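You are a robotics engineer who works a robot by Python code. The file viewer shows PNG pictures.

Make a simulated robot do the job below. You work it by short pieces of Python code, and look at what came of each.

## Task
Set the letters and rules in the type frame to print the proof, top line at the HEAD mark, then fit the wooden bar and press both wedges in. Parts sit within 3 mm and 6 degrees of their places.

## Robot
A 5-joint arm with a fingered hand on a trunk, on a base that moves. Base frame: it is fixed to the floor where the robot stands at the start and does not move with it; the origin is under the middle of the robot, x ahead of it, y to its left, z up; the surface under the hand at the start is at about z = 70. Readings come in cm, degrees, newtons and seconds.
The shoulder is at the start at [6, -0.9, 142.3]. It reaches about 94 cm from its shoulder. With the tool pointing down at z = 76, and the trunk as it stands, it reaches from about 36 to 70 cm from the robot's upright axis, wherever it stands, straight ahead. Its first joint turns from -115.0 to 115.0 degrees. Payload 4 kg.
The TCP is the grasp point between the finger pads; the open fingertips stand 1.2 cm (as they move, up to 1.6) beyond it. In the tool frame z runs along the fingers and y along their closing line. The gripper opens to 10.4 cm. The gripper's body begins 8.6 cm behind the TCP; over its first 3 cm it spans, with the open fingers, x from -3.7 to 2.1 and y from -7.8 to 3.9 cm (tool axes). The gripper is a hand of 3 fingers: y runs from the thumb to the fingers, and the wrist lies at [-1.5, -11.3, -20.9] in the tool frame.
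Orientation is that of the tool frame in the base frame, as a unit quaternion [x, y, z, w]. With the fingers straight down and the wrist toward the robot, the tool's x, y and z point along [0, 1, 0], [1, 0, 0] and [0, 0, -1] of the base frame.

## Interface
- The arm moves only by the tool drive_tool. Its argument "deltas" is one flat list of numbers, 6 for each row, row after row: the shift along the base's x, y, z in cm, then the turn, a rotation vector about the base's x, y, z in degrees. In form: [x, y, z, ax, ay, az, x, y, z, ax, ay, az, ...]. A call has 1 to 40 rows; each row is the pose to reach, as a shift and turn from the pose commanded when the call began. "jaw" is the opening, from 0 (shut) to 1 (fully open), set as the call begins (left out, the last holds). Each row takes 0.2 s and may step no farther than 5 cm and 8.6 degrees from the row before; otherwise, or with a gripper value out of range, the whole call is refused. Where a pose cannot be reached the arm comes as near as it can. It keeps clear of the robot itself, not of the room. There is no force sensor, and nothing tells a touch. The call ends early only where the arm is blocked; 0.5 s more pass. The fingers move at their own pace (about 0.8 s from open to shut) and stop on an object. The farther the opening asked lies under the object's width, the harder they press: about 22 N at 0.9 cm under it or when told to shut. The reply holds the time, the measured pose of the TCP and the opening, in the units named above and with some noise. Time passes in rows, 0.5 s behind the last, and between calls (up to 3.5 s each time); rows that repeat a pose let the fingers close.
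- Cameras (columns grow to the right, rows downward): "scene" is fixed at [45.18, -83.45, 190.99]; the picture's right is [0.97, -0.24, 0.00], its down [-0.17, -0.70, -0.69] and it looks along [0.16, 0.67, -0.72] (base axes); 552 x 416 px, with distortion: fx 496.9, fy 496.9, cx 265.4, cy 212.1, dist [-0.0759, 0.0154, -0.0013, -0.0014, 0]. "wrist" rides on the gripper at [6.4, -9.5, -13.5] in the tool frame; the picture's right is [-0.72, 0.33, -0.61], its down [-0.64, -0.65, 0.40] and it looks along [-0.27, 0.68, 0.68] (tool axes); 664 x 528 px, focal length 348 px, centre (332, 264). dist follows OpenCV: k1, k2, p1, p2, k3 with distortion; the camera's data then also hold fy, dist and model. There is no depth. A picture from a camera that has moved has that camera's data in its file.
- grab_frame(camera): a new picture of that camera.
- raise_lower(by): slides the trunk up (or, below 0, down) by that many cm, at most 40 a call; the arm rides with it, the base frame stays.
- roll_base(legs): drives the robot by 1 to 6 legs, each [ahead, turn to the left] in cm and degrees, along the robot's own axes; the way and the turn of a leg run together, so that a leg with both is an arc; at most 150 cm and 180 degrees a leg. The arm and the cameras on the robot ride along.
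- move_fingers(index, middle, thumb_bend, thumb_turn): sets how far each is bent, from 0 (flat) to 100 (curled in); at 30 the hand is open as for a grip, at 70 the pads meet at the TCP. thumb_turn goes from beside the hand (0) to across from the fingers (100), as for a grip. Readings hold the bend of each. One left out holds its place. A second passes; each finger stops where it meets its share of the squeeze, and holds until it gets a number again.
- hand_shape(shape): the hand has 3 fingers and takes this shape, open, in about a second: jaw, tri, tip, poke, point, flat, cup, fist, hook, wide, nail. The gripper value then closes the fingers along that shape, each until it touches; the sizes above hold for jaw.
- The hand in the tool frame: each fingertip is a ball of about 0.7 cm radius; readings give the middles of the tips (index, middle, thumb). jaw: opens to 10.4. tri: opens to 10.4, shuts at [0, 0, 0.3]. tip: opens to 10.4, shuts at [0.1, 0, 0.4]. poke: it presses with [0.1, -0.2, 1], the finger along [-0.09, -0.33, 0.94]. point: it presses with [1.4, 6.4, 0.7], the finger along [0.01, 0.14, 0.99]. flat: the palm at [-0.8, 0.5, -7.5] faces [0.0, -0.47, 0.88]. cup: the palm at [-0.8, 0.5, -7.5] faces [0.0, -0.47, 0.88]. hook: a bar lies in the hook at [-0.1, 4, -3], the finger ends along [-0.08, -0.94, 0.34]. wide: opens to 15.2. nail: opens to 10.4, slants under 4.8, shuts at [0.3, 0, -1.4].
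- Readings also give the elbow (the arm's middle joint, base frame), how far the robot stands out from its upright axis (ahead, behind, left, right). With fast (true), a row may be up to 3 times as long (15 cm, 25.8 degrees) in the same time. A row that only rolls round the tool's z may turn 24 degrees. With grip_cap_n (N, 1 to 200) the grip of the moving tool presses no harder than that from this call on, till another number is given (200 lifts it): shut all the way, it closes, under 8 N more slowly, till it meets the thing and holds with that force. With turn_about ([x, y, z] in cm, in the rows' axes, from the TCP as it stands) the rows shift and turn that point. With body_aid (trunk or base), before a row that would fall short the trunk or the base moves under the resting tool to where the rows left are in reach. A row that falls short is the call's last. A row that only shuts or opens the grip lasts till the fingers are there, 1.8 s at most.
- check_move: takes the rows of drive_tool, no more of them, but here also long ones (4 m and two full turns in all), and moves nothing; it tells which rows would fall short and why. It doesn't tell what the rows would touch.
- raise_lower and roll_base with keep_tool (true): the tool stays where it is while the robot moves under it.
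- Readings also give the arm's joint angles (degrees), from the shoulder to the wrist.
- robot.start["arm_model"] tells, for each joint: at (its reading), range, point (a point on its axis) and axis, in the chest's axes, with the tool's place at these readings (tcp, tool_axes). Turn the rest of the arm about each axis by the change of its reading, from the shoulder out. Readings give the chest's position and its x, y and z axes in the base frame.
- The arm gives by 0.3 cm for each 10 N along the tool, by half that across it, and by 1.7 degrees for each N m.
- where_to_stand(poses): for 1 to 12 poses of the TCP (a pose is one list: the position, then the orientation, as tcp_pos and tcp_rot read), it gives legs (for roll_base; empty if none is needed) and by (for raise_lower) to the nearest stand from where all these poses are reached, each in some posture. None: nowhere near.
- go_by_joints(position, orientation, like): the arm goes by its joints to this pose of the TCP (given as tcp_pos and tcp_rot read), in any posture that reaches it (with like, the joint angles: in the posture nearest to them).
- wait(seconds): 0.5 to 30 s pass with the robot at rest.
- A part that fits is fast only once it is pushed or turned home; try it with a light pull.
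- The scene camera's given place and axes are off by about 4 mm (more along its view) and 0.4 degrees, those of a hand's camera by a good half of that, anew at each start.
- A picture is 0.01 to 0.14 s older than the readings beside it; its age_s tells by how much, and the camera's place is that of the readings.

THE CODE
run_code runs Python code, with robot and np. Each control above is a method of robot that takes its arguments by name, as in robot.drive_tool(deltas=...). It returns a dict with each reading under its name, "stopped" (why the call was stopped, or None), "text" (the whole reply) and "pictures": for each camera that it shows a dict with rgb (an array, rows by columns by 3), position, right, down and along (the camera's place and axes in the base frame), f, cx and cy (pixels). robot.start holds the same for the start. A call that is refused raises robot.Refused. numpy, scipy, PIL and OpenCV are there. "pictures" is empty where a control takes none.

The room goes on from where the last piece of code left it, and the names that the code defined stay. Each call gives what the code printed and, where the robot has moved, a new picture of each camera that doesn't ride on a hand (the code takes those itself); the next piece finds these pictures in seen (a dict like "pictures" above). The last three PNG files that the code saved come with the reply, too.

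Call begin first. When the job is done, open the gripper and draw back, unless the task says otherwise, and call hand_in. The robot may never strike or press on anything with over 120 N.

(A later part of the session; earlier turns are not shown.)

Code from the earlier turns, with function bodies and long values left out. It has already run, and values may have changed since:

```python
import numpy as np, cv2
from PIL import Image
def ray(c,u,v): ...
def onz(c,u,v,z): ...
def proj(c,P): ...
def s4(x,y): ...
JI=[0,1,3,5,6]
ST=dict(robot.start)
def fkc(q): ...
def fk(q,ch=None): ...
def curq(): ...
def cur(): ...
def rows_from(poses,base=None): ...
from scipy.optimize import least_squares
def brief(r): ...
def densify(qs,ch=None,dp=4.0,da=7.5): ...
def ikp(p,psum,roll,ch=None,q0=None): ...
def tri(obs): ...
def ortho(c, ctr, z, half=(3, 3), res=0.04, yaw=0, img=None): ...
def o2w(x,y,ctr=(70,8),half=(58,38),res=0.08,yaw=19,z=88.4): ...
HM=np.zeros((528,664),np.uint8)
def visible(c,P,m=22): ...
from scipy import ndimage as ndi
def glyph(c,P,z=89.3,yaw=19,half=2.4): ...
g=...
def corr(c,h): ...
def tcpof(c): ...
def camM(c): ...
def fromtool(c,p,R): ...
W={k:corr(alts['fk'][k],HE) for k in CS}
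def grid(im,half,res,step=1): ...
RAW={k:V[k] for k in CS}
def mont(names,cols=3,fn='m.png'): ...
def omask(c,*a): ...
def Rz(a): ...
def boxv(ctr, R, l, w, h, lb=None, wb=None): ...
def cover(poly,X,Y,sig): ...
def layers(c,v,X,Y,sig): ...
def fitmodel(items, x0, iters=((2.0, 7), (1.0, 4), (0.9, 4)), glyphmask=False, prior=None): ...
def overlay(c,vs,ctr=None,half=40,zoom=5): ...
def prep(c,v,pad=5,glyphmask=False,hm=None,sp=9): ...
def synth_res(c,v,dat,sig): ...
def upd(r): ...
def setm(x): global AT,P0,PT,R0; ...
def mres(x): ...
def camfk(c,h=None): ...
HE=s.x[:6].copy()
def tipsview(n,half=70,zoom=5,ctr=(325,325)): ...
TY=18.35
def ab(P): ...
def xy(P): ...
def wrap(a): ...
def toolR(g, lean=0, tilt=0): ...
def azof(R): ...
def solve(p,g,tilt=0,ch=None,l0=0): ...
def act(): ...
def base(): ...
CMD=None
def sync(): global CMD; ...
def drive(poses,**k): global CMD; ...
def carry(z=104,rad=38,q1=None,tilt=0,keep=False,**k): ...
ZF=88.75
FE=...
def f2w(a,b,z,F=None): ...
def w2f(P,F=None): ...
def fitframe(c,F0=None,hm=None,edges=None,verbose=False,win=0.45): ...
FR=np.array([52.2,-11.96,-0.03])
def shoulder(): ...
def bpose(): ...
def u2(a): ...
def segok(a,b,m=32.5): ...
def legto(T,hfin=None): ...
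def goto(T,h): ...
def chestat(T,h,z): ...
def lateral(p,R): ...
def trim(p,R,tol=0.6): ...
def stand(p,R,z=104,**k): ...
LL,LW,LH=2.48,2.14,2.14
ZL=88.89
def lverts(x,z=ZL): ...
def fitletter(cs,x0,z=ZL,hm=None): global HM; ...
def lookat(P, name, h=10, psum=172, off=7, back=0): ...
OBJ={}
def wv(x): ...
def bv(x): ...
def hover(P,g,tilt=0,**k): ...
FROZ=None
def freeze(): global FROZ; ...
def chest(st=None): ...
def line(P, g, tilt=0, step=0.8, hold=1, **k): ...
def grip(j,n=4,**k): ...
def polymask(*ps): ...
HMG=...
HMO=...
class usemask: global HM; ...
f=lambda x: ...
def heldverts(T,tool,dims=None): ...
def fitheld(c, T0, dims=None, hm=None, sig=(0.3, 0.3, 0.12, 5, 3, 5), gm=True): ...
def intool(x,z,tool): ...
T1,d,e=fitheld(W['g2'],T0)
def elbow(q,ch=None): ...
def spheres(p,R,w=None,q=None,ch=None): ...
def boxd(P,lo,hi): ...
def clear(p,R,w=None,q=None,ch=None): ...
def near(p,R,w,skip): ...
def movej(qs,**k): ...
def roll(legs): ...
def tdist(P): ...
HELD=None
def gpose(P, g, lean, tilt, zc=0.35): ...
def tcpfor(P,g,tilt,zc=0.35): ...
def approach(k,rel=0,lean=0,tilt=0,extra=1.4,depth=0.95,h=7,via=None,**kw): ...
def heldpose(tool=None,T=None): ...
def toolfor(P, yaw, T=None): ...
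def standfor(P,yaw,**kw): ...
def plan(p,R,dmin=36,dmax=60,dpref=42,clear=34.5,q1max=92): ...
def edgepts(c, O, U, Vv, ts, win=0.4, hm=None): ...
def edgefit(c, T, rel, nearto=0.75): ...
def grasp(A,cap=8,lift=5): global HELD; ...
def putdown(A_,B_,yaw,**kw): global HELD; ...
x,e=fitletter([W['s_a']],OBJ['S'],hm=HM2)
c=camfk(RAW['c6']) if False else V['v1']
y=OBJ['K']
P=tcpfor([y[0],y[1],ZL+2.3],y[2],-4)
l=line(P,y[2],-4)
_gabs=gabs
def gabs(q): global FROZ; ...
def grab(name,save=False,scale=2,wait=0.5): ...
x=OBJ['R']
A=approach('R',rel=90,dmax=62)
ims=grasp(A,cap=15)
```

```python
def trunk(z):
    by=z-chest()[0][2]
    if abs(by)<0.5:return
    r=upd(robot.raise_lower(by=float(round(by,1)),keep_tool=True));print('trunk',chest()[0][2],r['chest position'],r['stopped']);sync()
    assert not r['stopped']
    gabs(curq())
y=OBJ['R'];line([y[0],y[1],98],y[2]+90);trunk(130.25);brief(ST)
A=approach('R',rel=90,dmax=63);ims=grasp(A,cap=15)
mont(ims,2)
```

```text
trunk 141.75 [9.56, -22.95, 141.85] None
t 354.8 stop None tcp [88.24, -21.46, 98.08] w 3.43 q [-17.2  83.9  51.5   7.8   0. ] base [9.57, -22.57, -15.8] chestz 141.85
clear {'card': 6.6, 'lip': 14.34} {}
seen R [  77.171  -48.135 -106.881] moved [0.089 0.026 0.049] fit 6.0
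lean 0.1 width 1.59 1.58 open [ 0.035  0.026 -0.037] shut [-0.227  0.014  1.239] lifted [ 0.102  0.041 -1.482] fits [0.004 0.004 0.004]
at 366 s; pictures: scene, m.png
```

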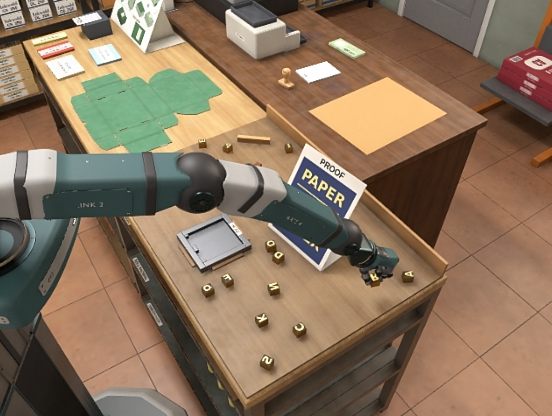

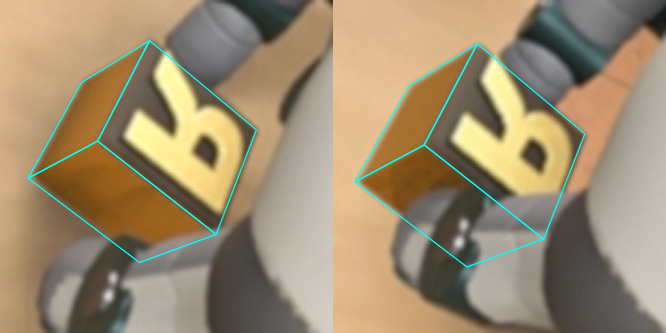

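```python
ims=putdown(66,-43,0)
ims.append(overlay(W['p0'],[],(318,335),55,3))
A=approach('A',rel=0);ims+=grasp(A,cap=12)
mont(ims,4)
```

```text
near {}
in hand [0.088 0.003 1.115] 0.004 1.58
lean 0.9 pose [ 66.    -43.     88.92    0.      0.843]
left at [ 66.037 -42.851   0.082] 9.4
clear {'card': 14.26, 'lip': 2.88} {}
seen A [ 88.069 -49.501 148.688] moved [-0.004  0.012  0.371] fit 8.4
lean 0.2 width 2.08 2.22 open [ 0.084 -0.043 -0.358] shut [-0.014 -0.022  1.224] lifted [ 0.001 -0.011 -1.628] fits [0.009 0.012 0.003]
at 434 s; pictures: scene, m.png
```

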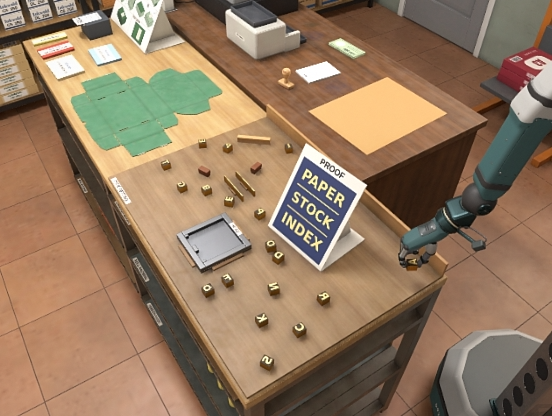

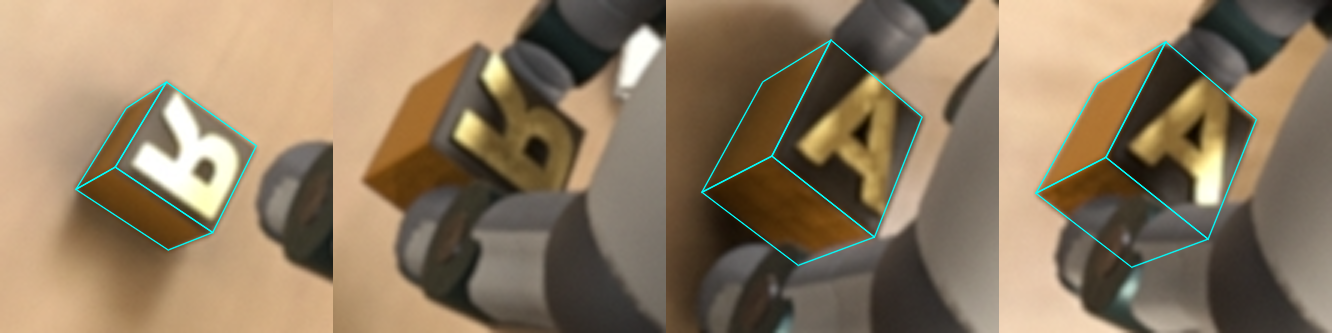

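```python
def prof(c,ax,v,sgn,lo,hi):
    t=np.arange(-0.3,1.6,0.02);T,Sg=np.meshgrid(v-sgn*t,np.linspace(lo,hi,30));F=fitframe(c,hm=HM)[0]
    P=f2w(T,Sg,ZF,F) if ax=='a' else f2w(Sg,T,ZF,F);px=proj(c,P.reshape(-1,3)).astype(np.float32)
    pr=cv2.remap(c['rgb'].astype(np.float32),px[:,0].reshape(T.shape),px[:,1].reshape(T.shape),cv2.INTER_CUBIC).mean(0).mean(1)
    g=ndi.gaussian_filter1d(pr,1.5,order=1);cf=w2f(c['position'],F);dist=abs(v-cf[0 if ax=='a' else 1]);H=cf[2]-ZF
    j0=np.argmin(np.where(t<.25,g,0));j1=np.argmax(np.where(t>.15,g,0));o=t[j1]-t[j0]
    return round(t[j0],2),round(o,2),round(o*H/(dist-o),2)
for n,a in[('c0',('a',6.12,1,-3,3)),('c6',('a',6.12,1,-3,3)),('d1',('a',6.12,1,-3,3)),('c3',('b',-5.63,-1,-2,4)),('c5',('b',-5.63,-1,-3,2)),('c6',('b',-5.63,-1,2,5)),('d1',('b',-5.63,-1,2,5))]:print(n,prof(W[n],*a))
P=ab(f2w(0,-2.2,90));print(standfor(P,0),bpose())
Pt,g=toolfor(P+[0,0,5],0);hover([Pt[0],Pt[1],102],g);print(hover(Pt,g));c=grab('f0')
T1,d,e=edgefit(c,HELD['T'],0);print(d,e,fitheld(c,T1)[1:],fitframe(c,hm=HMG))
Image.fromarray(c['rgb'][120:528,60:480]).resize((1260,1224),Image.LANCZOS).save('a.png')
```

```text
c0 (np.float64(0.0), np.float64(0.44), np.float64(1.11))
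c6 (np.float64(-0.04), np.float64(0.62), np.float64(1.17))
d1 (np.float64(-0.02), np.float64(0.86), np.float64(1.15))
c3 (np.float64(0.02), np.float64(0.5), np.float64(1.09))
c5 (np.float64(0.02), np.float64(0.44), np.float64(1.12))
c6 (np.float64(0.08), np.float64(0.52), np.float64(1.06))
d1 (np.float64(0.06), np.float64(0.52), np.float64(1.1))
Traceback (most recent call last):
  File "code44", line 10, in <module>
    P=ab(f2w(0,-2.2,90));print(standfor(P,0),bpose())
                               ~~~~~~~~^^^^^
  File "code35", line 91, in standfor
    return stand(xy(P)-R@HELD['T'][0],R,**kw)
  File "code27", line 66, in stand
    goto(T,h);return trim(p,R)
    ~~~~^^^^^
  File "code27", line 23, in goto
    else: raise RuntimeError('no way')
          ^^^^^^^^^^^^^^^^^^^^^^^^^^^^
RuntimeError: no way
at 441 s; pictures: scene
```

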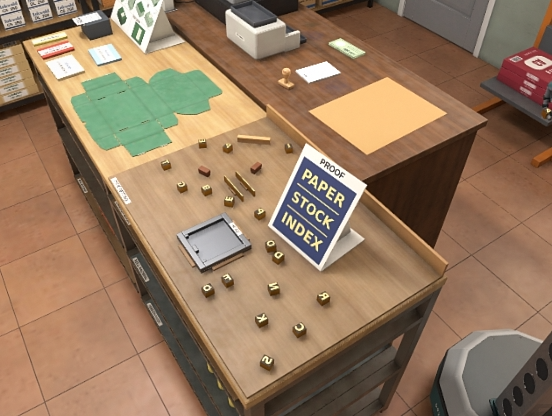

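```python
import itertools
def goto(T,h):
    b=bpose();T=np.array(T,float);assert tdist(T)>=31,tdist(T);m=min(32.5,tdist(T)-.1,tdist(b)-.1)
    WP=[np.array(w,float) for w in([1,-91],[108,-92])]
    for route in([],[0],[1],[0,1],[1,0]):
        pts=[b[:2]]+[WP[i] for i in route]+[T]
        if all(segok(a,c,m) for a,c in zip(pts[:-1],pts[1:])):break
    else:raise RuntimeError('no way')
    for p in pts[1:]:legto(p,h)
    t=h-bpose()[2]
    if abs(t)>0.5:roll([[0,t]])
ZFL=87.58;ZLF=ZFL+LH
P=ab(f2w(0,-2.2,90));print(standfor(P,0),bpose())
Pt,g=toolfor(P+[0,0,4],0);hover([Pt[0],Pt[1],102],g);print(hover(Pt,g));c=grab('f0')
T1,d,e=edgefit(c,HELD['T'],0);print(d,e,fitheld(c,T1)[1:],fitframe(c,hm=HMG))
Image.fromarray(c['rgb'][120:528,60:480]).resize((1260,1224),Image.LANCZOS).save('a.png')
```

```text
(np.float64(-0.035223919644224486), np.float64(41.994321991614726)) [ -7.014 -15.205 -13.664]
0.27111811888727616
[-0.071  0.044  1.642] 0.010392231444733297 (array([-0.048,  0.097,  0.047, -0.912, -1.195, -0.244]), np.float64(7.043051848384537)) (array([ 52.25 , -11.992,   0.246]), (32, 28, 0.028))
at 472 s; pictures: scene, a.png
```

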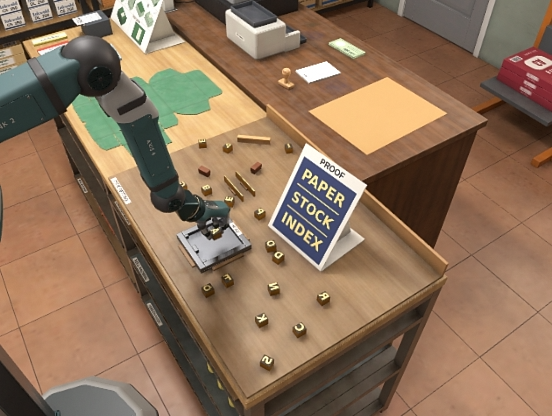

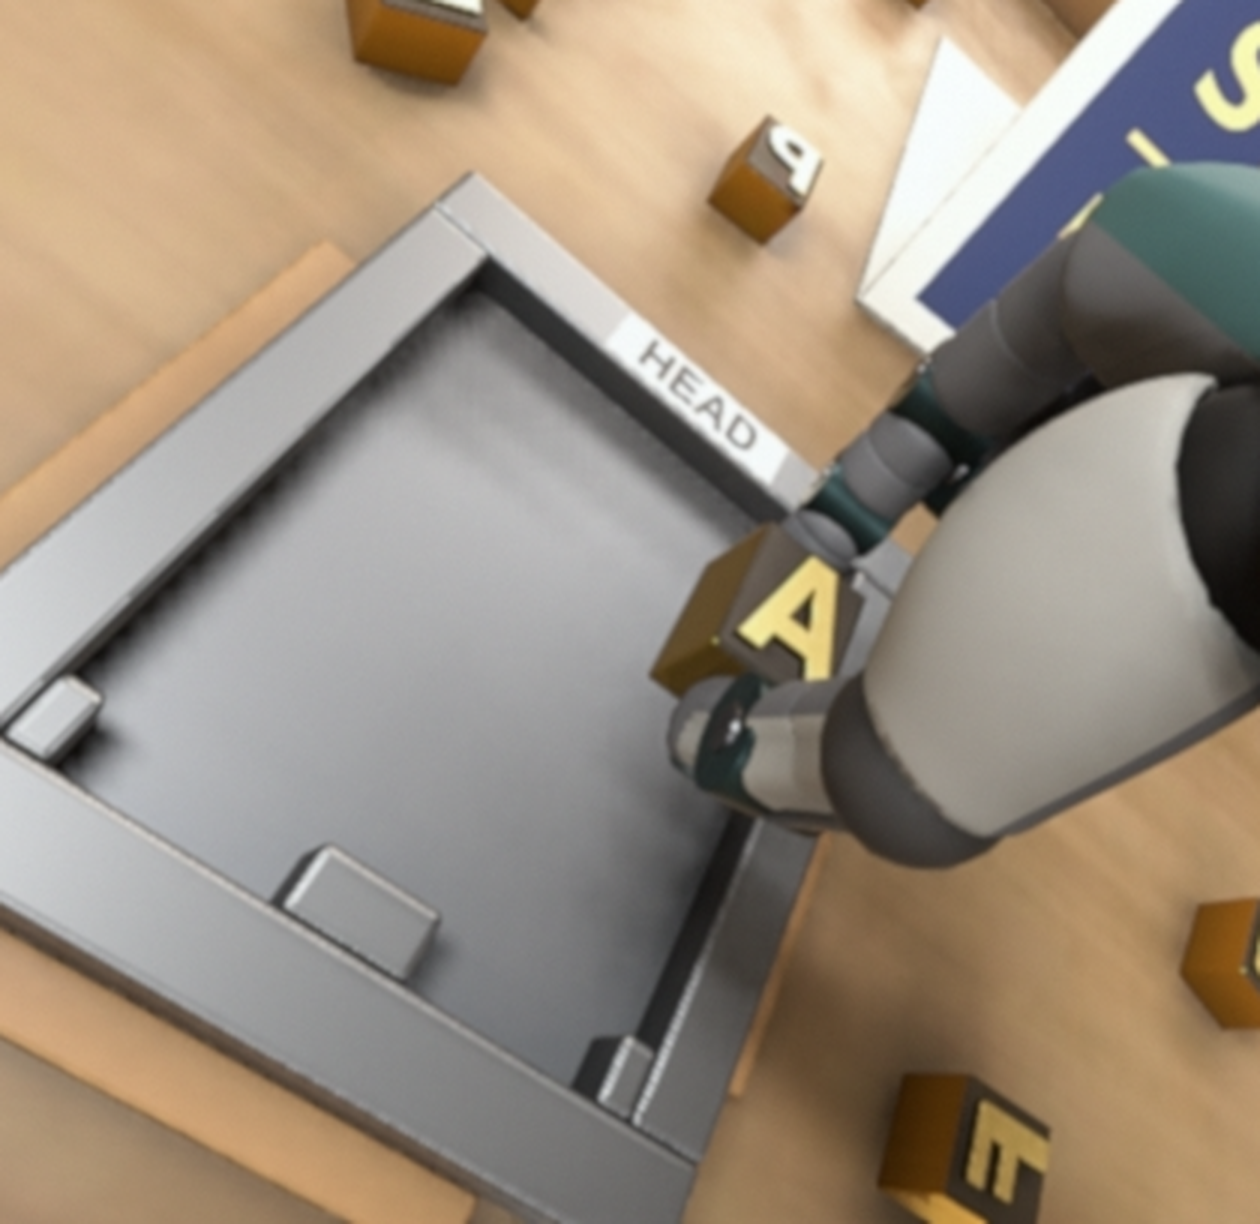

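```python
def relocal(c,hm=None):
    global FL
    F,info=fitframe(c,hm=HMG if hm is None else hm)
    assert info and info[0]>=6 and info[1]>=6 and np.abs(F-FR).max()<0.7,(F,info)
    FL=F;return F-FR,info
def fab(a,b,z): return ab(f2w(a,b,z,FL))
def heldf(tool=None,T=None):
    h=heldpose(tool,T);return np.r_[w2f(xy(h[:3]),FL),wrap(h[3]-FL[2]),h[4]]
def hmove(a,b,dz,yaw=0,ztop=None,**k):
    P,g=toolfor(fab(a,b,(ZLF if ztop is None else ztop)+dz),yaw+FL[2]);return line(P,g,HELD['tilt'],**k)
def remeasure(n='f'):
    c=grab(n);T1,d,e=edgefit(c,HELD['T'],HELD['rel']);r=relocal(c)
    if np.abs(d[:2]).max()<.3 and abs(d[2])<6 and e<.03:HELD['T']=T1
    else:print('in-hand reading rejected')
    print(n,'in hand',d,round(e,3),'frame',*r,'-> part',heldf());return c
HELD['T']=T1;relocal(c)
hmove(2.7,-1.7,1.8);remeasure('f1')
hmove(2.7,-1.7,0.5,step=.4);remeasure('f2')
hmove(2.7,-1.7,0.12,step=.2);remeasure('f3')
grip(0.29,n=5);c=grab('f4');print(edgefit(c,HELD['T'],0)[1:],ST['grip_width'],ST['fingertips'])
mont([overlay(W[n],[heldverts(HELD['T'],W[n]['tool'])],(318,335),60,5) for n in('f2','f3','f4')])
```

```text
f1 in hand [-0.001  0.    -0.163] 0.009 frame [ 0.051  0.076 -0.037] (18, 27, 0.019) -> part [ 2.707 -1.793 91.52   0.15   1.32 ]
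f2 in hand [-0.003 -0.002  0.09 ] 0.014 frame [ 0.258  0.044 -0.225] (15, 29, 0.018) -> part [ 2.496 -1.662 90.22   0.278  1.493]
f3 in hand [-0.005  0.052 -3.247] 0.01 frame [ 0.089 -0.012  0.013] (17, 28, 0.022) -> part [ 2.857 -1.603 89.842 -3.484  1.657]
(array([-0.244,  0.093,  1.046]), 0.018531216091760422) 2.98 [[0.02, 2.18, 0.38], [-0.88, -0.39, -4.78], [0.08, -2.38, 0.31]]
at 479 s; pictures: scene, m.png
```

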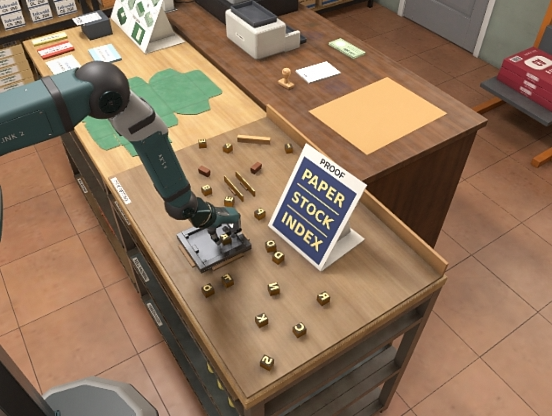

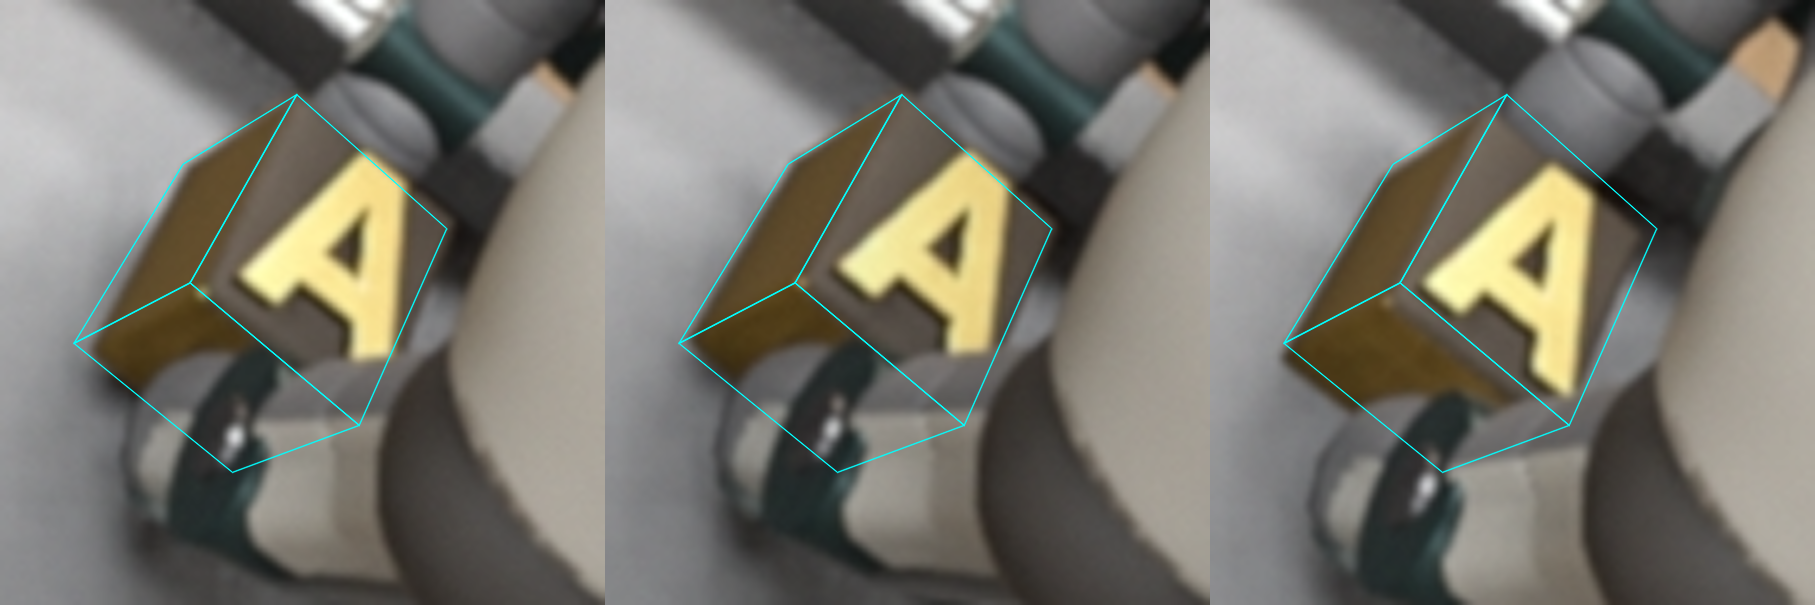

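```python
def fitframe4(c,F0=None,hm=None,edges=None,verbose=False,win=0.45,occ=None):
    F=np.r_[FR,0.] if F0 is None else np.array(F0,float);hm=HMG if hm is None else hm;img=c['rgb'].astype(np.float32)
    if occ is not None:hm=hm|occ
    for wn in(win,0.22,0.18):
        rows=[];t=np.arange(-wn-.1,wn+.1,0.02);cf=w2f(c['position'],F);H=cf[2]-ZF-F[3]
        for ei,(ax,v,lo,hi) in enumerate(edges or FE):
            n=max(1,int(round((hi-lo)/0.8)))
            for i in range(n):
                sm=lo+(hi-lo)*(i+np.linspace(0.05,.95,8))/n;T,Sg=np.meshgrid(v+t,sm)
                P=f2w(T,Sg,ZF+F[3],F) if ax=='a' else f2w(Sg,T,ZF+F[3],F)
                px=proj(c,P.reshape(-1,3)).astype(np.float32)
                if px.min()<2 or px[:,0].max()>661 or px[:,1].max()>525 or hm[px[:,1].astype(int),px[:,0].astype(int)].any():continue
                pr=cv2.remap(img,px[:,0].reshape(T.shape),px[:,1].reshape(T.shape),cv2.INTER_CUBIC).mean(0)
                g=np.linalg.norm(ndi.gaussian_filter1d(pr,1.5,axis=0,order=1),axis=1)[5:-5];j=np.argmax(g)
                if j in(0,len(g)-1) or g[j]<1.0:continue
                w_=np.clip(g-0.6*g[j],0,None)*(np.abs(np.arange(len(g))-j)<7);d=(t[5:-5]*w_).sum()/w_.sum();m=sm.mean()
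                rows.append(([1,0,-m*np.pi/180,(v-cf[0])/H] if ax=='a' else [0,1,m*np.pi/180,(v-cf[1])/H])+[d,ei])
        rows=np.array(rows)
        if len(rows)<5:return F,None
        s=least_squares(lambda x:np.r_[rows[:,:4]@x-rows[:,4],0.02*x[:2],0.05*x[2],0.08*(x[3]+F[3])],np.zeros(4),loss='cauchy',f_scale=0.04);F+=s.x
    e=s.fun[:-4];info=(int((rows[:,0]==1).sum()),int((rows[:,1]==1).sum()),round(float(np.median(np.abs(e))),3))
    if verbose:print({int(k):(round(float(np.median(-e[rows[:,5]==k])),2),int((rows[:,5]==k).sum())) for k in np.unique(rows[:,5])})
    return F,info
for n in('f0','f1','f2','f3','f4'):
    F,i=fitframe4(W[n],verbose=True);st=W[n]['st'];a=fk(np.array(st['joint angles'])[JI],st['ch'])[0]
    print(n,F-np.r_[FR,0],i,'fk-cmd',ab(a-W[n]['tool'][0]),'tcp-cmd',ab(st['tcp_pos']-W[n]['tool'][0]),st['fingertips'][0],st['fingertips'][2])
```

```text
{0: (0.01, 13), 1: (0.0, 12), 2: (-0.04, 17), 3: (0.07, 1), 4: (0.0, 10), 5: (0.02, 14), 7: (-0.05, 4), 8: (-0.05, 2), 9: (0.02, 2), 10: (0.07, 2)}
f0 [-0.089 -0.041  0.331  0.163] (41, 36, 0.022) fk-cmd [ 0.06  -0.     0.061] tcp-cmd [ 0.017 -0.006  0.02 ] [0.04, 1.49, 0.45] [-0.03, -1.78, 0.31]
{0: (0.01, 11), 2: (-0.02, 14), 3: (0.0, 4), 4: (-0.01, 9), 5: (0.01, 14), 6: (0.01, 2), 7: (-0.13, 4), 9: (0.0, 2)}
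f1 [-0.04   0.071 -0.076  0.105] (24, 36, 0.02) fk-cmd [ 0.073 -0.087 -0.056] tcp-cmd [ 0.049 -0.119  0.009] [0.04, 1.49, 0.45] [-0.03, -1.78, 0.31]
{0: (0.01, 10), 2: (-0.02, 15), 3: (-0.0, 4), 4: (-0.01, 8), 5: (0.01, 14), 6: (-0.0, 2), 9: (-0.0, 2)}
f2 [ 0.098  0.026 -0.216  0.171] (18, 37, 0.014) fk-cmd [ 0.062 -0.078 -0.096] tcp-cmd [-0.081 -0.116 -0.171] [0.04, 1.49, 0.45] [-0.03, -1.78, 0.31]
{0: (0.01, 10), 2: (-0.03, 14), 3: (0.02, 4), 4: (-0.01, 8), 5: (0.01, 14), 6: (0.0, 3), 7: (-0.1, 4), 9: (-0.01, 2)}
f3 [ 0.016 -0.008  0.002  0.076] (22, 37, 0.016) fk-cmd [-0.03  -0.001 -0.022] tcp-cmd [-0.028 -0.068  0.069] [-0.05, 1.49, 0.4] [0.05, -1.86, 0.25]
{0: (0.01, 10), 2: (-0.03, 14), 3: (0.01, 4), 4: (-0.01, 8), 5: (0.01, 14), 6: (0.0, 3), 7: (-0.1, 4), 9: (0.0, 2)}
f4 [ 0.024 -0.007  0.05   0.043] (22, 37, 0.014) fk-cmd [0.061 0.001 0.076] tcp-cmd [-0.028 -0.068  0.109] [0.02, 2.18, 0.38] [0.08, -2.38, 0.31]
at 479 s; pictures: none, as the robot has not moved
```

```python
def fcam(c,F):
    # camera re-expressed so that the frame lies at its nominal pose
    d=dict(c);M=Rz(FR[2]-F[2]);o=f2w(0,0,ZF+F[3],F);o0=f2w(0,0,ZF,FR)
    d['position']=o0+M@(c['position']-o)
    for k in('right','down','along'):d[k]=M@c[k]
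    d['tool']=(o0+M@(c['tool'][0]-o),M@c['tool'][1]);return d
P=ab(CMD[0]);g=heldpose()[3]*0+wrap(np.degrees(np.arctan2(*(CMD[1][:2,1])[::-1]))-TY)
line(P+[0,0,3],g);line(P+[0,0,7],g,step=1.5);HELD=None;grab('a1')
lookat(fab(0,0,0)[:2],'a2',h=11,off=6,back=1,psum=175)
cs=[]
for n in('f4','a1','a2'):
    F,i=fitframe4(W[n],hm=HMO);print(F-np.r_[FR,0],i);cs.append(fcam(W[n],F))
f=lambda x:boxv(f2w(x[0],x[1],x[2],FR),Rz(x[3]*10+TY),x[4],x[5],LH)
with usemask(HMO):x,e=fitmodel([(c,f) for c in cs],[2.8,-1.6,ZLF,-.2,LL,LW],glyphmask=True)
print(x,e)
mont([overlay(c,[f(x)],None,45,5) for c in cs])
```

```text
[ 0.024 -0.007  0.05   0.043] (22, 37, 0.014)
[-0.158 -0.084  0.025  0.149] (34, 37, 0.022)
[0.003 0.075 0.129 0.036] (57, 65, 0.027)
[ 2.877 -1.613 89.605 -0.187  2.465  2.15 ] 8.65789587459046
at 485 s; pictures: scene, m.png
```

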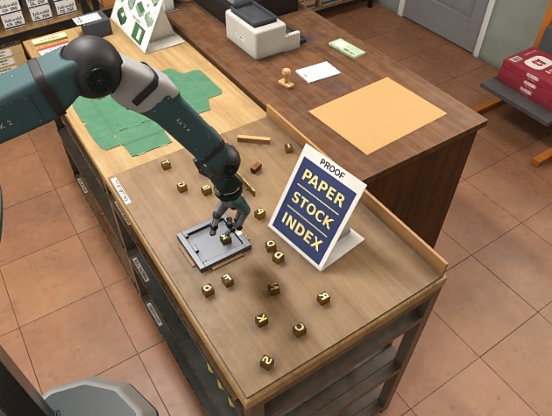

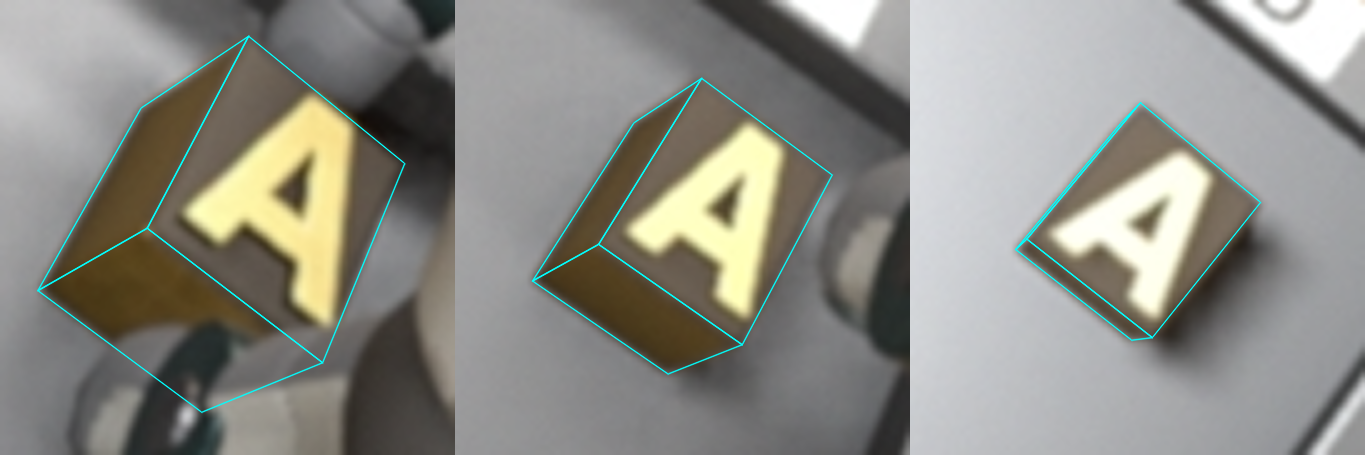

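```python
ZLF=89.62
INF={'A':np.array([2.877,-1.613,-1.9])};OBJ.pop('A')
def trunk(z):
    by=z-chest()[0][2]
    if abs(by)<1:return
    carry(104+max(0,-by),47,keep=True)
    r=upd(robot.raise_lower(by=float(round(by,1))));sync();print('trunk',chest()[0][2],r['chest position'],r['stopped']);assert not r['stopped']
    gabs(curq());carry(104,47,keep=True)
carry(104,47);trunk(132.25)
A=approach('P2',dmax=63);ims=grasp(A,cap=12);mont(ims,2)
```

```text
trunk 132.25 [-2.06, -16.56, 132.31] None
clear {'card': 25.85, 'lip': 16.14} {}
seen P2 [75.247 20.643 21.682] moved [-0.116 -0.065  2.143] fit 5.8
lean -1.1 width 2.14 2.12 open [ 0.084 -0.003  0.414] shut [-0.018 -0.005 -0.261] lifted [-0.005  0.011 -0.084] fits [0.006 0.005 0.004]
at 514 s; pictures: scene, m.png
```

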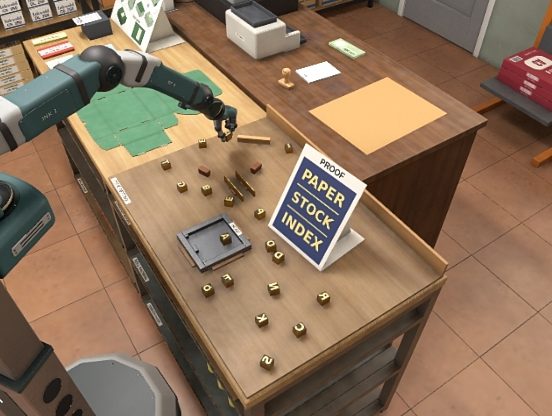

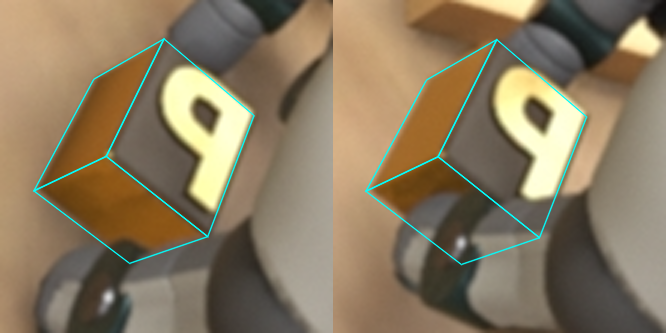

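```python
FE=[e for e in FE if not(e[0]=='a' and e[1]==-6.11)]+[('a',-6.18,1.3,4.7),('a',-6.18,-4.7,-1.3)]
FL=np.r_[FR,0.]
DIMS={}
def partv(k,x,F=None,grow=0):
    F=FL if F is None else F;l,w_,h,zt=DIMS.get(k,(LL,LW,LH,ZLF))
    return boxv(f2w(x[0],x[1],zt+F[3]+(0.3 if grow else 0),F),Rz(x[2]+F[2]+TY),l+grow,w_+grow,h+(0.3 if grow else 0))
def occmask(c,held=True,F=None):
    m=np.zeros((528,664),np.uint8);vs=[partv(k,x,F,0.35) for k,x in INF.items()]
    if held and HELD:
        d=HELD.get('dims',(LL,LW,LH));vs.append(heldverts(HELD['T'],c['tool'],(d[0]+.5,d[1]+.5,d[2]+.3)))
    for v in vs:cv2.fillConvexPoly(m,np.round(cv2.convexHull(proj(c,v).astype(np.float32))[:,0]).astype(np.int32),255)
    return m
def relocal(c,hm=None,**k):
    global FL
    F,info=fitframe4(c,hm=hm,occ=occmask(c,F=np.r_[FR,0]),**k);d=F-np.r_[FR,0]
    assert info and info[0]>=6 and info[1]>=6 and np.abs(d).max()<0.8,(d,info)
    FL=F;return d,info
def fab(a,b,z): return ab(f2w(a,b,z+FL[3],FL))
def heldf(tool=None,T=None):
    h=heldpose(tool,T);return np.r_[w2f(xy(h[:3]),FL)-[0,0,FL[3]],wrap(h[3]-FL[2]),h[4]]
def cmdg():
    return wrap(np.degrees(np.arctan2(CMD[1][1,1],CMD[1][0,1]))-TY)
def cmdtilt(): return np.degrees(np.arcsin(CMD[1][2,1]))
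def rel(dx=0,dy=0,dz=0,**k): return line(ab(CMD[0])+[dx,dy,dz],cmdg(),cmdtilt(),**k)
def bring(a,b,yaw=0,ztop=None,**kw):
    global FL
    FL=np.r_[FR,0.];zt=ZLF if ztop is None else ztop;P=fab(a,b,zt);print('stand',np.round(standfor(P,yaw,**kw),2))
    Pt,g=toolfor(P+[0,0,4],yaw);hover([Pt[0],Pt[1],102],g,HELD['tilt']);l=hover(Pt,g,HELD['tilt']);print('lean',round(l,1),'picked with',round(HELD['lean'],1))
def showf(n,half=75,zoom=4,ctr=(305,335)):
    c=W[n];vs=[partv(k,x) for k,x in INF.items()]
    if HELD:vs.append(heldverts(HELD['T'],c['tool'],HELD.get('dims')))
    return overlay(c,vs,ctr,half,zoom)
def release(j=0.29,up=7):
    global HELD
    x=heldf();grip(j,n=5);c=grab('rel');im=showf('rel');INF[HELD['k']]=x[[0,1,3]];OBJ.pop(HELD['k'],None);HELD=None
    rel(dz=3,step=.6);rel(dz=up-3,step=1.5);return im
def survey(n='sv',a=0,b=0,h=11,off=5,psum=175,half=(7.5,8),res=0.02,z=None):
    global FL
    lookat(ab(f2w(a,b,0,FR))[:2],n,h=h,off=off,back=0,psum=psum);c=W[n];print('frame',*relocal(c,hm=HMO))
    im=ortho(c,f2w(0,0,0,FL),(ZLF if z is None else z)+FL[3],half,res,TY+FL[2]).copy()
    def pt(a,b):return(int(round((half[0]-b)/res*8-4)),int(round((half[1]-a)/res*8-4)))
    cv2.rectangle(im,pt(6.12,5.63),pt(-6.12,-5.63),(255,0,0),1,cv2.LINE_AA,3)
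    return grid(im,half,res)
bring(2.87,-4.2);remeasure('f0');hmove(2.87,-4.2,2.6);remeasure('f1');ims=[showf('f1')]
hmove(2.87,-4.2,1.4,step=.4);remeasure('f2');ims.append(showf('f2'))
mont(ims,2)
```

```text
stand [ 0.17 47.15]
lean -1.2 picked with -1.1
f0 in hand [ 0.088  0.019 -1.35 ] 0.003 frame [-0.01  -0.057  0.121  0.089] (27, 28, 0.02) -> part [ 2.959 -4.131 93.531 -1.441  0.125]
f1 in hand [ 0.001  0.012 -0.281] 0.012 frame [-0.149 -0.099  0.06   0.096] (27, 28, 0.015) -> part [ 3.015 -4.143 92.213 -0.22   1.211]
f2 in hand [-0.022  0.     4.51 ] 0.014 frame [-0.104 -0.193  0.336  0.119] (27, 29, 0.011) -> part [ 2.783 -4.119 90.997  4.233  1.41 ]
at 529 s; pictures: scene, m.png
```

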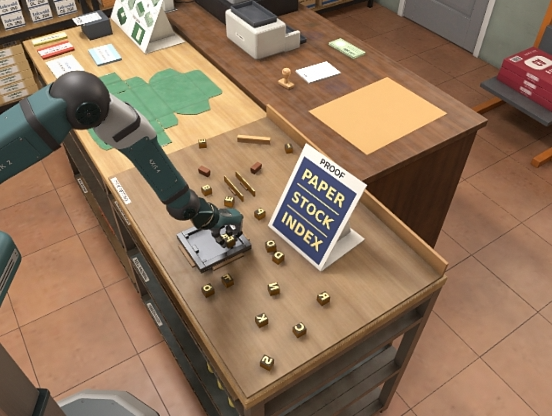

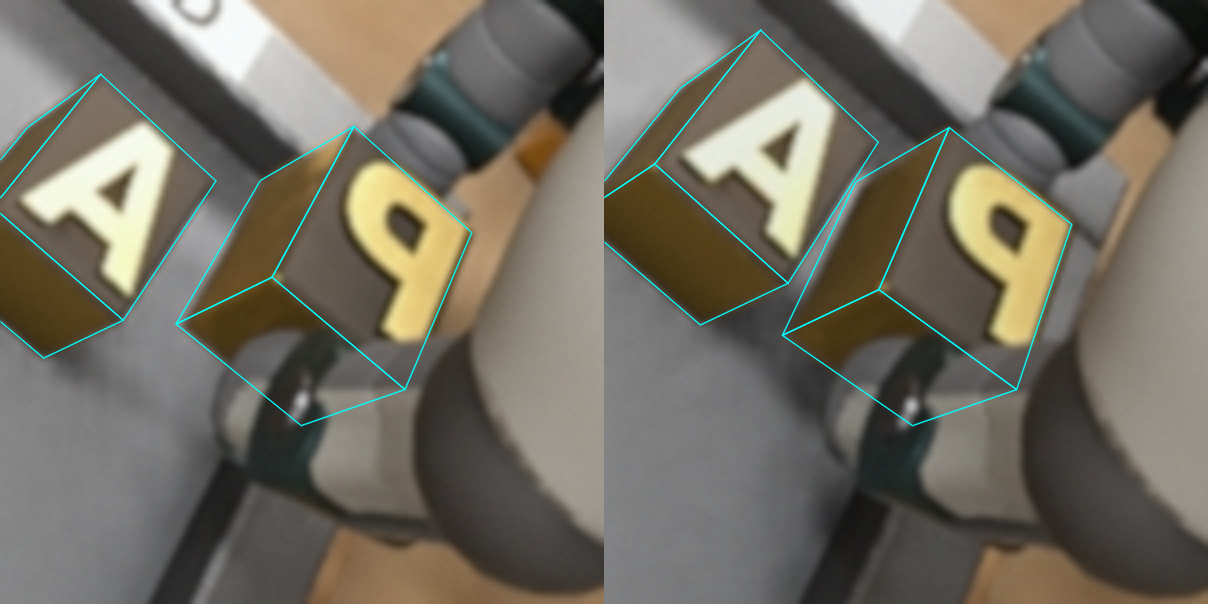

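```python
rel(dz=2)
T0=HELD['T']
def watch(n,tag,f=None):
    o=[]
    for i in range(n):
        if f:f(i)
        c=grab('w');T,d,e=edgefit(c,T0,0);o.append((round(d[1],2),round(d[2],1)))
    print(tag,[(float(a),float(b)) for a,b in o],ST['grip_width'],ST['fingertips'][0],ST['fingertips'][2],ST['bend'])
watch(6,'rest')
watch(6,'hold rows',lambda i:drive([CMD]*2))
watch(6,'up/down',lambda i:rel(dz=.6*(1-2*(i%2)),step=.3))
grip(0,n=3,grip_cap_n=200)
watch(4,'full rest')
watch(6,'full up/down',lambda i:rel(dz=.6*(1-2*(i%2)),step=.3))
grip(0,n=3,grip_cap_n=5)
watch(4,'5N rest')
watch(6,'5N up/down',lambda i:rel(dz=.6*(1-2*(i%2)),step=.3))
```

```text
rest [(0.04, -3.4), (0.04, -3.4), (0.04, -3.0), (0.04, -3.1), (0.04, -3.0), (0.04, -3.3)] 2.13 [0.01, 1.71, 0.4] [0.09, -1.81, 0.28] [62.0, 100.0, 62.0, 100.0]
hold rows [(0.04, -3.2), (-0.0, -1.0), (-0.0, -1.1), (0.03, -3.0), (0.03, -3.1), (0.03, -2.7)] 2.11 [0.01, 1.71, 0.4] [0.04, -1.77, 0.26] [62.0, 100.0, 62.0, 100.0]
up/down [(0.02, -2.8), (0.03, -2.6), (0.02, -2.9), (0.03, -2.6), (0.02, -2.7), (0.03, -2.8)] 2.11 [0.01, 1.71, 0.4] [0.04, -1.77, 0.26] [62.0, 100.0, 62.0, 100.0]
full rest [(-0.03, -2.4), (-0.02, -2.0), (-0.01, -1.7), (-0.01, -1.7)] 1.96 [0.0, 1.57, 0.31] [-0.02, -1.68, 0.37] [63.0, 100.0, 62.0, 100.0]
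full up/down [(-0.01, -2.2), (-0.0, -1.7), (-0.01, -2.2), (-0.0, -2.0), (-0.01, -2.2), (-0.0, -1.9)] 1.95 [0.0, 1.57, 0.31] [-0.02, -1.68, 0.37] [62.0, 100.0, 62.0, 100.0]
5N rest [(0.06, -6.5), (0.01, -3.9), (0.01, -3.9), (0.01, -4.2)] 2.11 [0.0, 1.71, 0.38] [-0.02, -1.83, 0.28] [61.0, 100.0, 61.0, 100.0]
5N up/down [(-0.02, -1.7), (-0.01, -1.6), (-0.02, -1.7), (-0.02, -1.8), (-0.03, -1.9), (0.05, -4.5)] 1.99 [-0.05, 1.67, 0.39] [0.0, -1.85, 0.32] [61.0, 100.0, 63.0, 100.0]
at 568 s; pictures: scene
```

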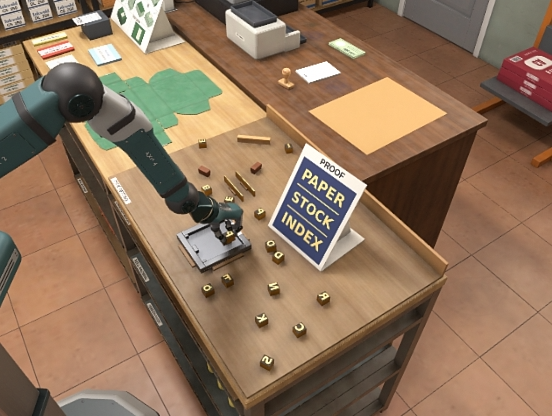

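```python
grip(0,n=5,grip_cap_n=200);c=grab('w');HELD['T']=edgefit(c,HELD['T'],0)[0]
hmove(2.87,-4.2,2.6);remeasure('f1')
hmove(2.87,-4.2,1.4,step=.4);remeasure('f2')
hmove(2.87,-4.22,0.25,step=.3);remeasure('f3');ims=[showf('f3')]
hmove(2.87,-4.47,0.12,step=.15);remeasure('f4');ims.append(showf('f4'))
mont(ims,2)
```

```text
f1 in hand [-0.007  0.061 -3.158] 0.01 frame [-0.088 -0.062  0.027  0.044] (28, 27, 0.015) -> part [ 2.869 -4.254 92.3   -2.839  4.617]
f2 in hand [-0.001  0.108 -5.49 ] 0.014 frame [-0.063 -0.107 -0.01   0.082] (26, 28, 0.013) -> part [ 2.846 -4.046 90.987 -5.447  2.641]
f3 in hand [ 0.013 -0.037  1.8  ] 0.014 frame [-0.167 -0.077  0.18   0.036] (27, 28, 0.01) -> part [ 2.973 -4.297 89.917  1.609  1.33 ]
f4 in hand [-0.     0.002  0.435] 0.015 frame [-0.044 -0.069 -0.102  0.027] (28, 24, 0.015) -> part [ 2.768 -4.463 89.748  0.717  0.315]
at 576 s; pictures: scene, m.png
```

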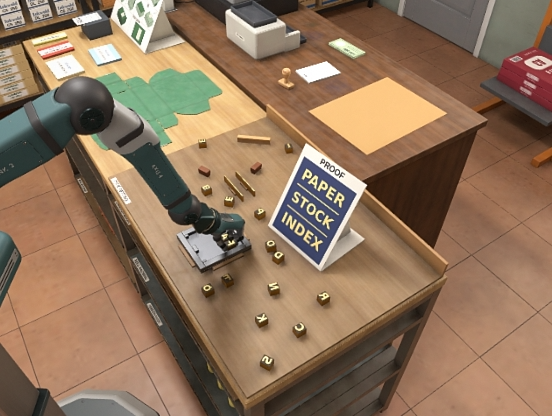

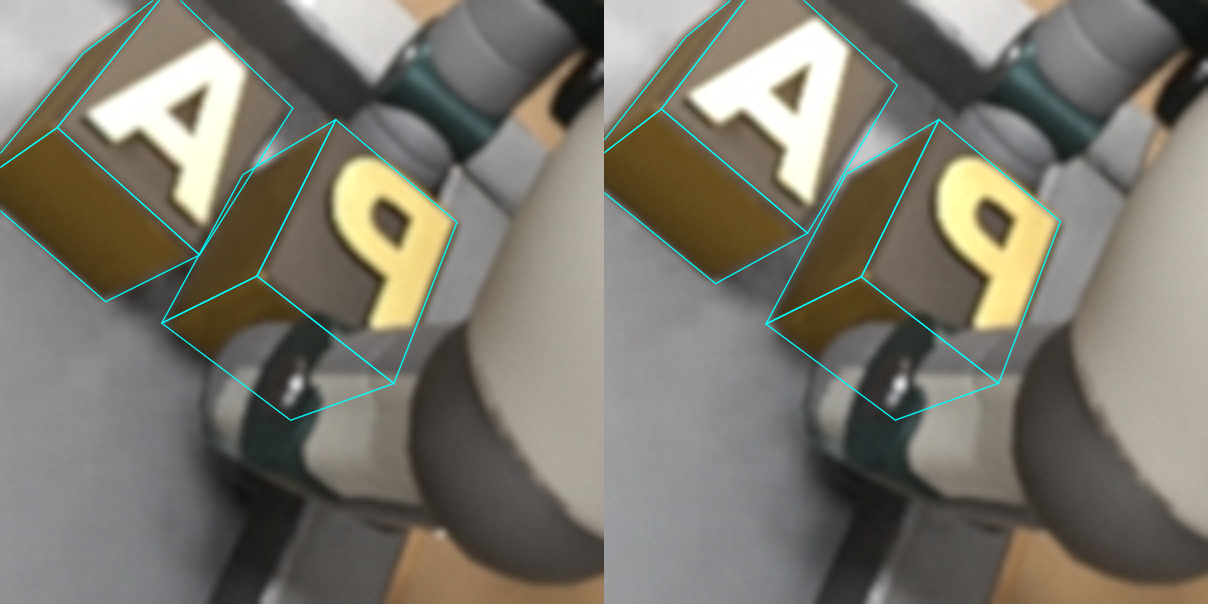

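```python
print(ST['grip_width'],ST['fingertips'],ST['bend'])
for i in range(3):
    rel(dy=-0.1,step=.1);remeasure('f5')
ims=[showf('f5')]
rel(dy=0.1,step=.1);remeasure('f6')
ims.append(release())
mont(ims,2)
Image.fromarray(survey()).save('a.png')
```

```text
1.96 [[0.31, 1.72, 0.43], [-0.86, -0.28, -5.91], [0.14, -1.73, 0.34]] [63.0, 100.0, 63.0, 100.0]
f5 in hand [-0.001  0.001 -0.214] 0.017 frame [-0.062 -0.169 -0.091  0.078] (26, 25, 0.015) -> part [ 2.785 -4.461 89.697  0.492  0.384]
f5 in hand [0.011 0.048 0.392] 0.013 frame [-0.038 -0.177 -0.044  0.102] (26, 26, 0.012) -> part [ 2.767 -4.506 89.673  0.837  0.453]
f5 in hand [-0.004  0.006 -0.11 ] 0.015 frame [-0.034 -0.275  0.032  0.092] (26, 26, 0.011) -> part [ 2.754 -4.505 89.682  0.651  0.522]
f6 in hand [ 0.005 -0.016 -0.158] 0.015 frame [-0.038 -0.202 -0.059  0.135] (26, 23, 0.017) -> part [ 2.771 -4.491 89.64   0.583  0.453]
frame [ 0.003 -0.012 -0.252  0.093] (54, 56, 0.023)
at 588 s; pictures: scene, m.png, a.png
```

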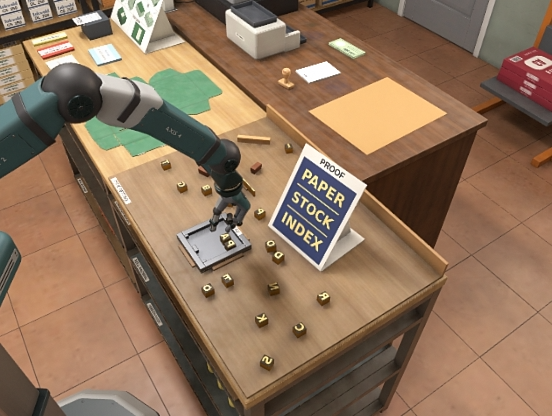

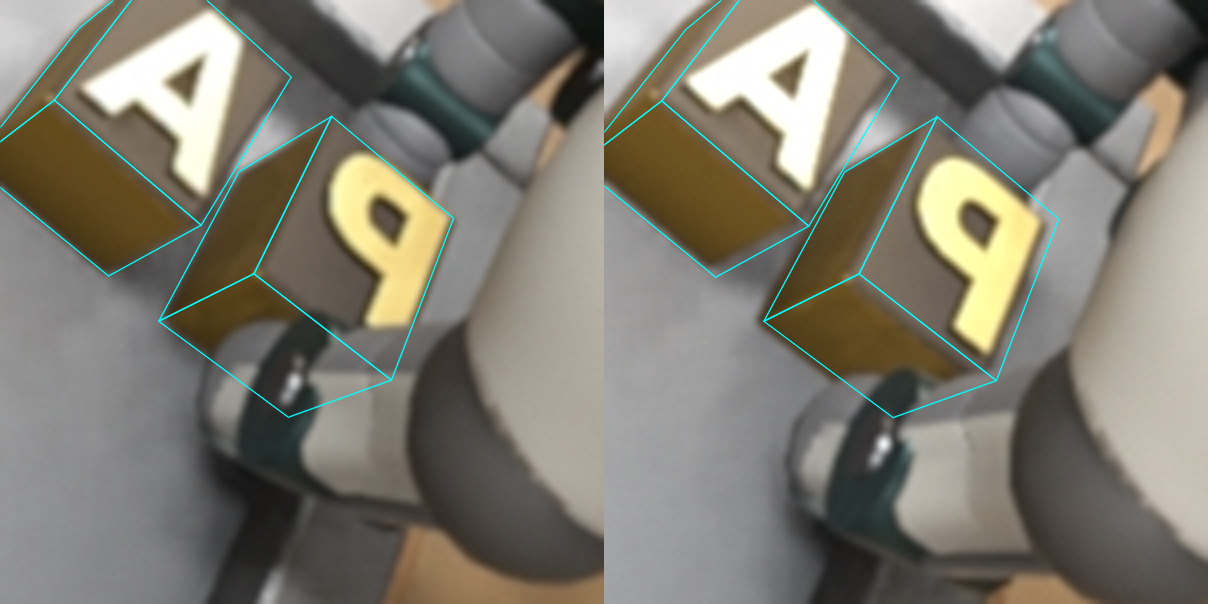

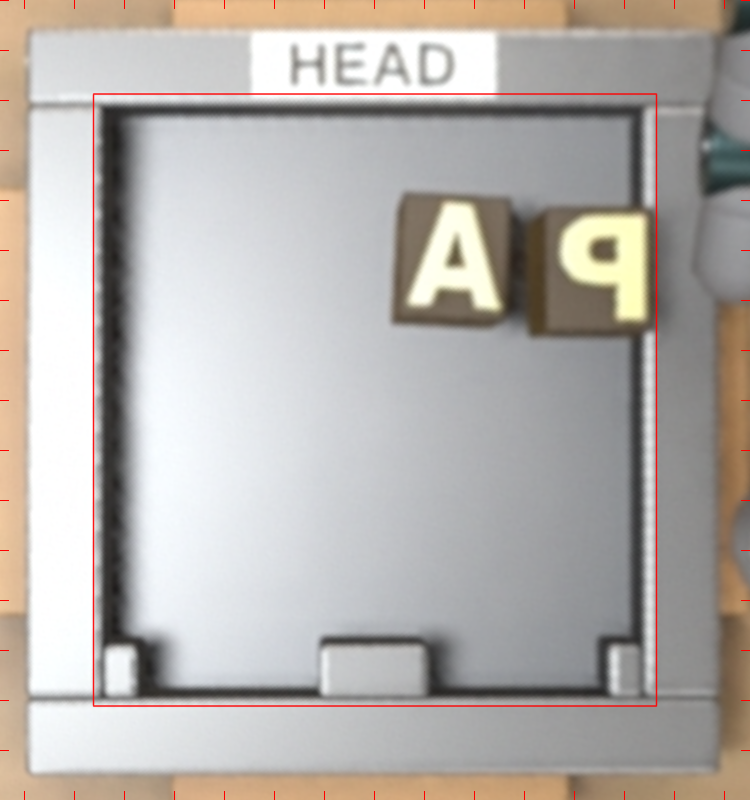

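```python
INF['P2']=np.array([2.58,-4.45,0.])
carry(104,47);upd(robot.hand_shape(shape='tri'))
HMG_tip,HMO_tip=HMG,HMO
A=approach('P1');print(clear(*CMD));ims=grasp(A,cap=12);print(ST['fingertips'])
T0=HELD['T'];watch(5,'12N',lambda i:rel(dz=.6*(1-2*(i%2)),step=.3))
grip(0,n=3,grip_cap_n=200)
watch(6,'full',lambda i:line(ab(CMD[0]),cmdg()+3*(1-2*(i%2))))
ims.append(overlay(W['w'],[heldverts(T0,W['w']['tool'])],(318,335),55,3));mont(ims)
```

```text
clear {'card': 2.24, 'lip': 22.89} {}
seen P1 [ 68.151 -10.283   7.658] moved [-0.222 -0.126  0.774] fit 6.1
{'card': 3.19, 'lip': 23.92}
lean -0.7 width 2.01 2.01 open [-0.025 -0.061  0.051] shut [-0.047 -0.013 -0.408] lifted [ 0.003  0.02  -0.053] fits [0.007 0.011 0.011]
[[0.9, 1.61, 0.36], [-0.92, 1.59, 0.35], [0.07, -1.98, 0.33]]
12N [(0.0, 0.1), (-0.09, 3.1), (-0.0, 1.3), (-0.0, 1.1), (-0.0, 1.2)] 1.9 [0.9, 1.61, 0.36] [0.07, -1.84, 0.35] [63.0, 63.0, 61.0, 100.0]
full [(0.02, 0.5), (0.02, 0.3), (0.02, 0.5), (0.02, 0.5), (0.02, 0.6), (0.02, 0.5)] 1.79 [0.93, 1.52, 0.4] [0.13, -1.9, 0.31] [63.0, 64.0, 61.0, 100.0]
at 628 s; pictures: scene, m.png
```

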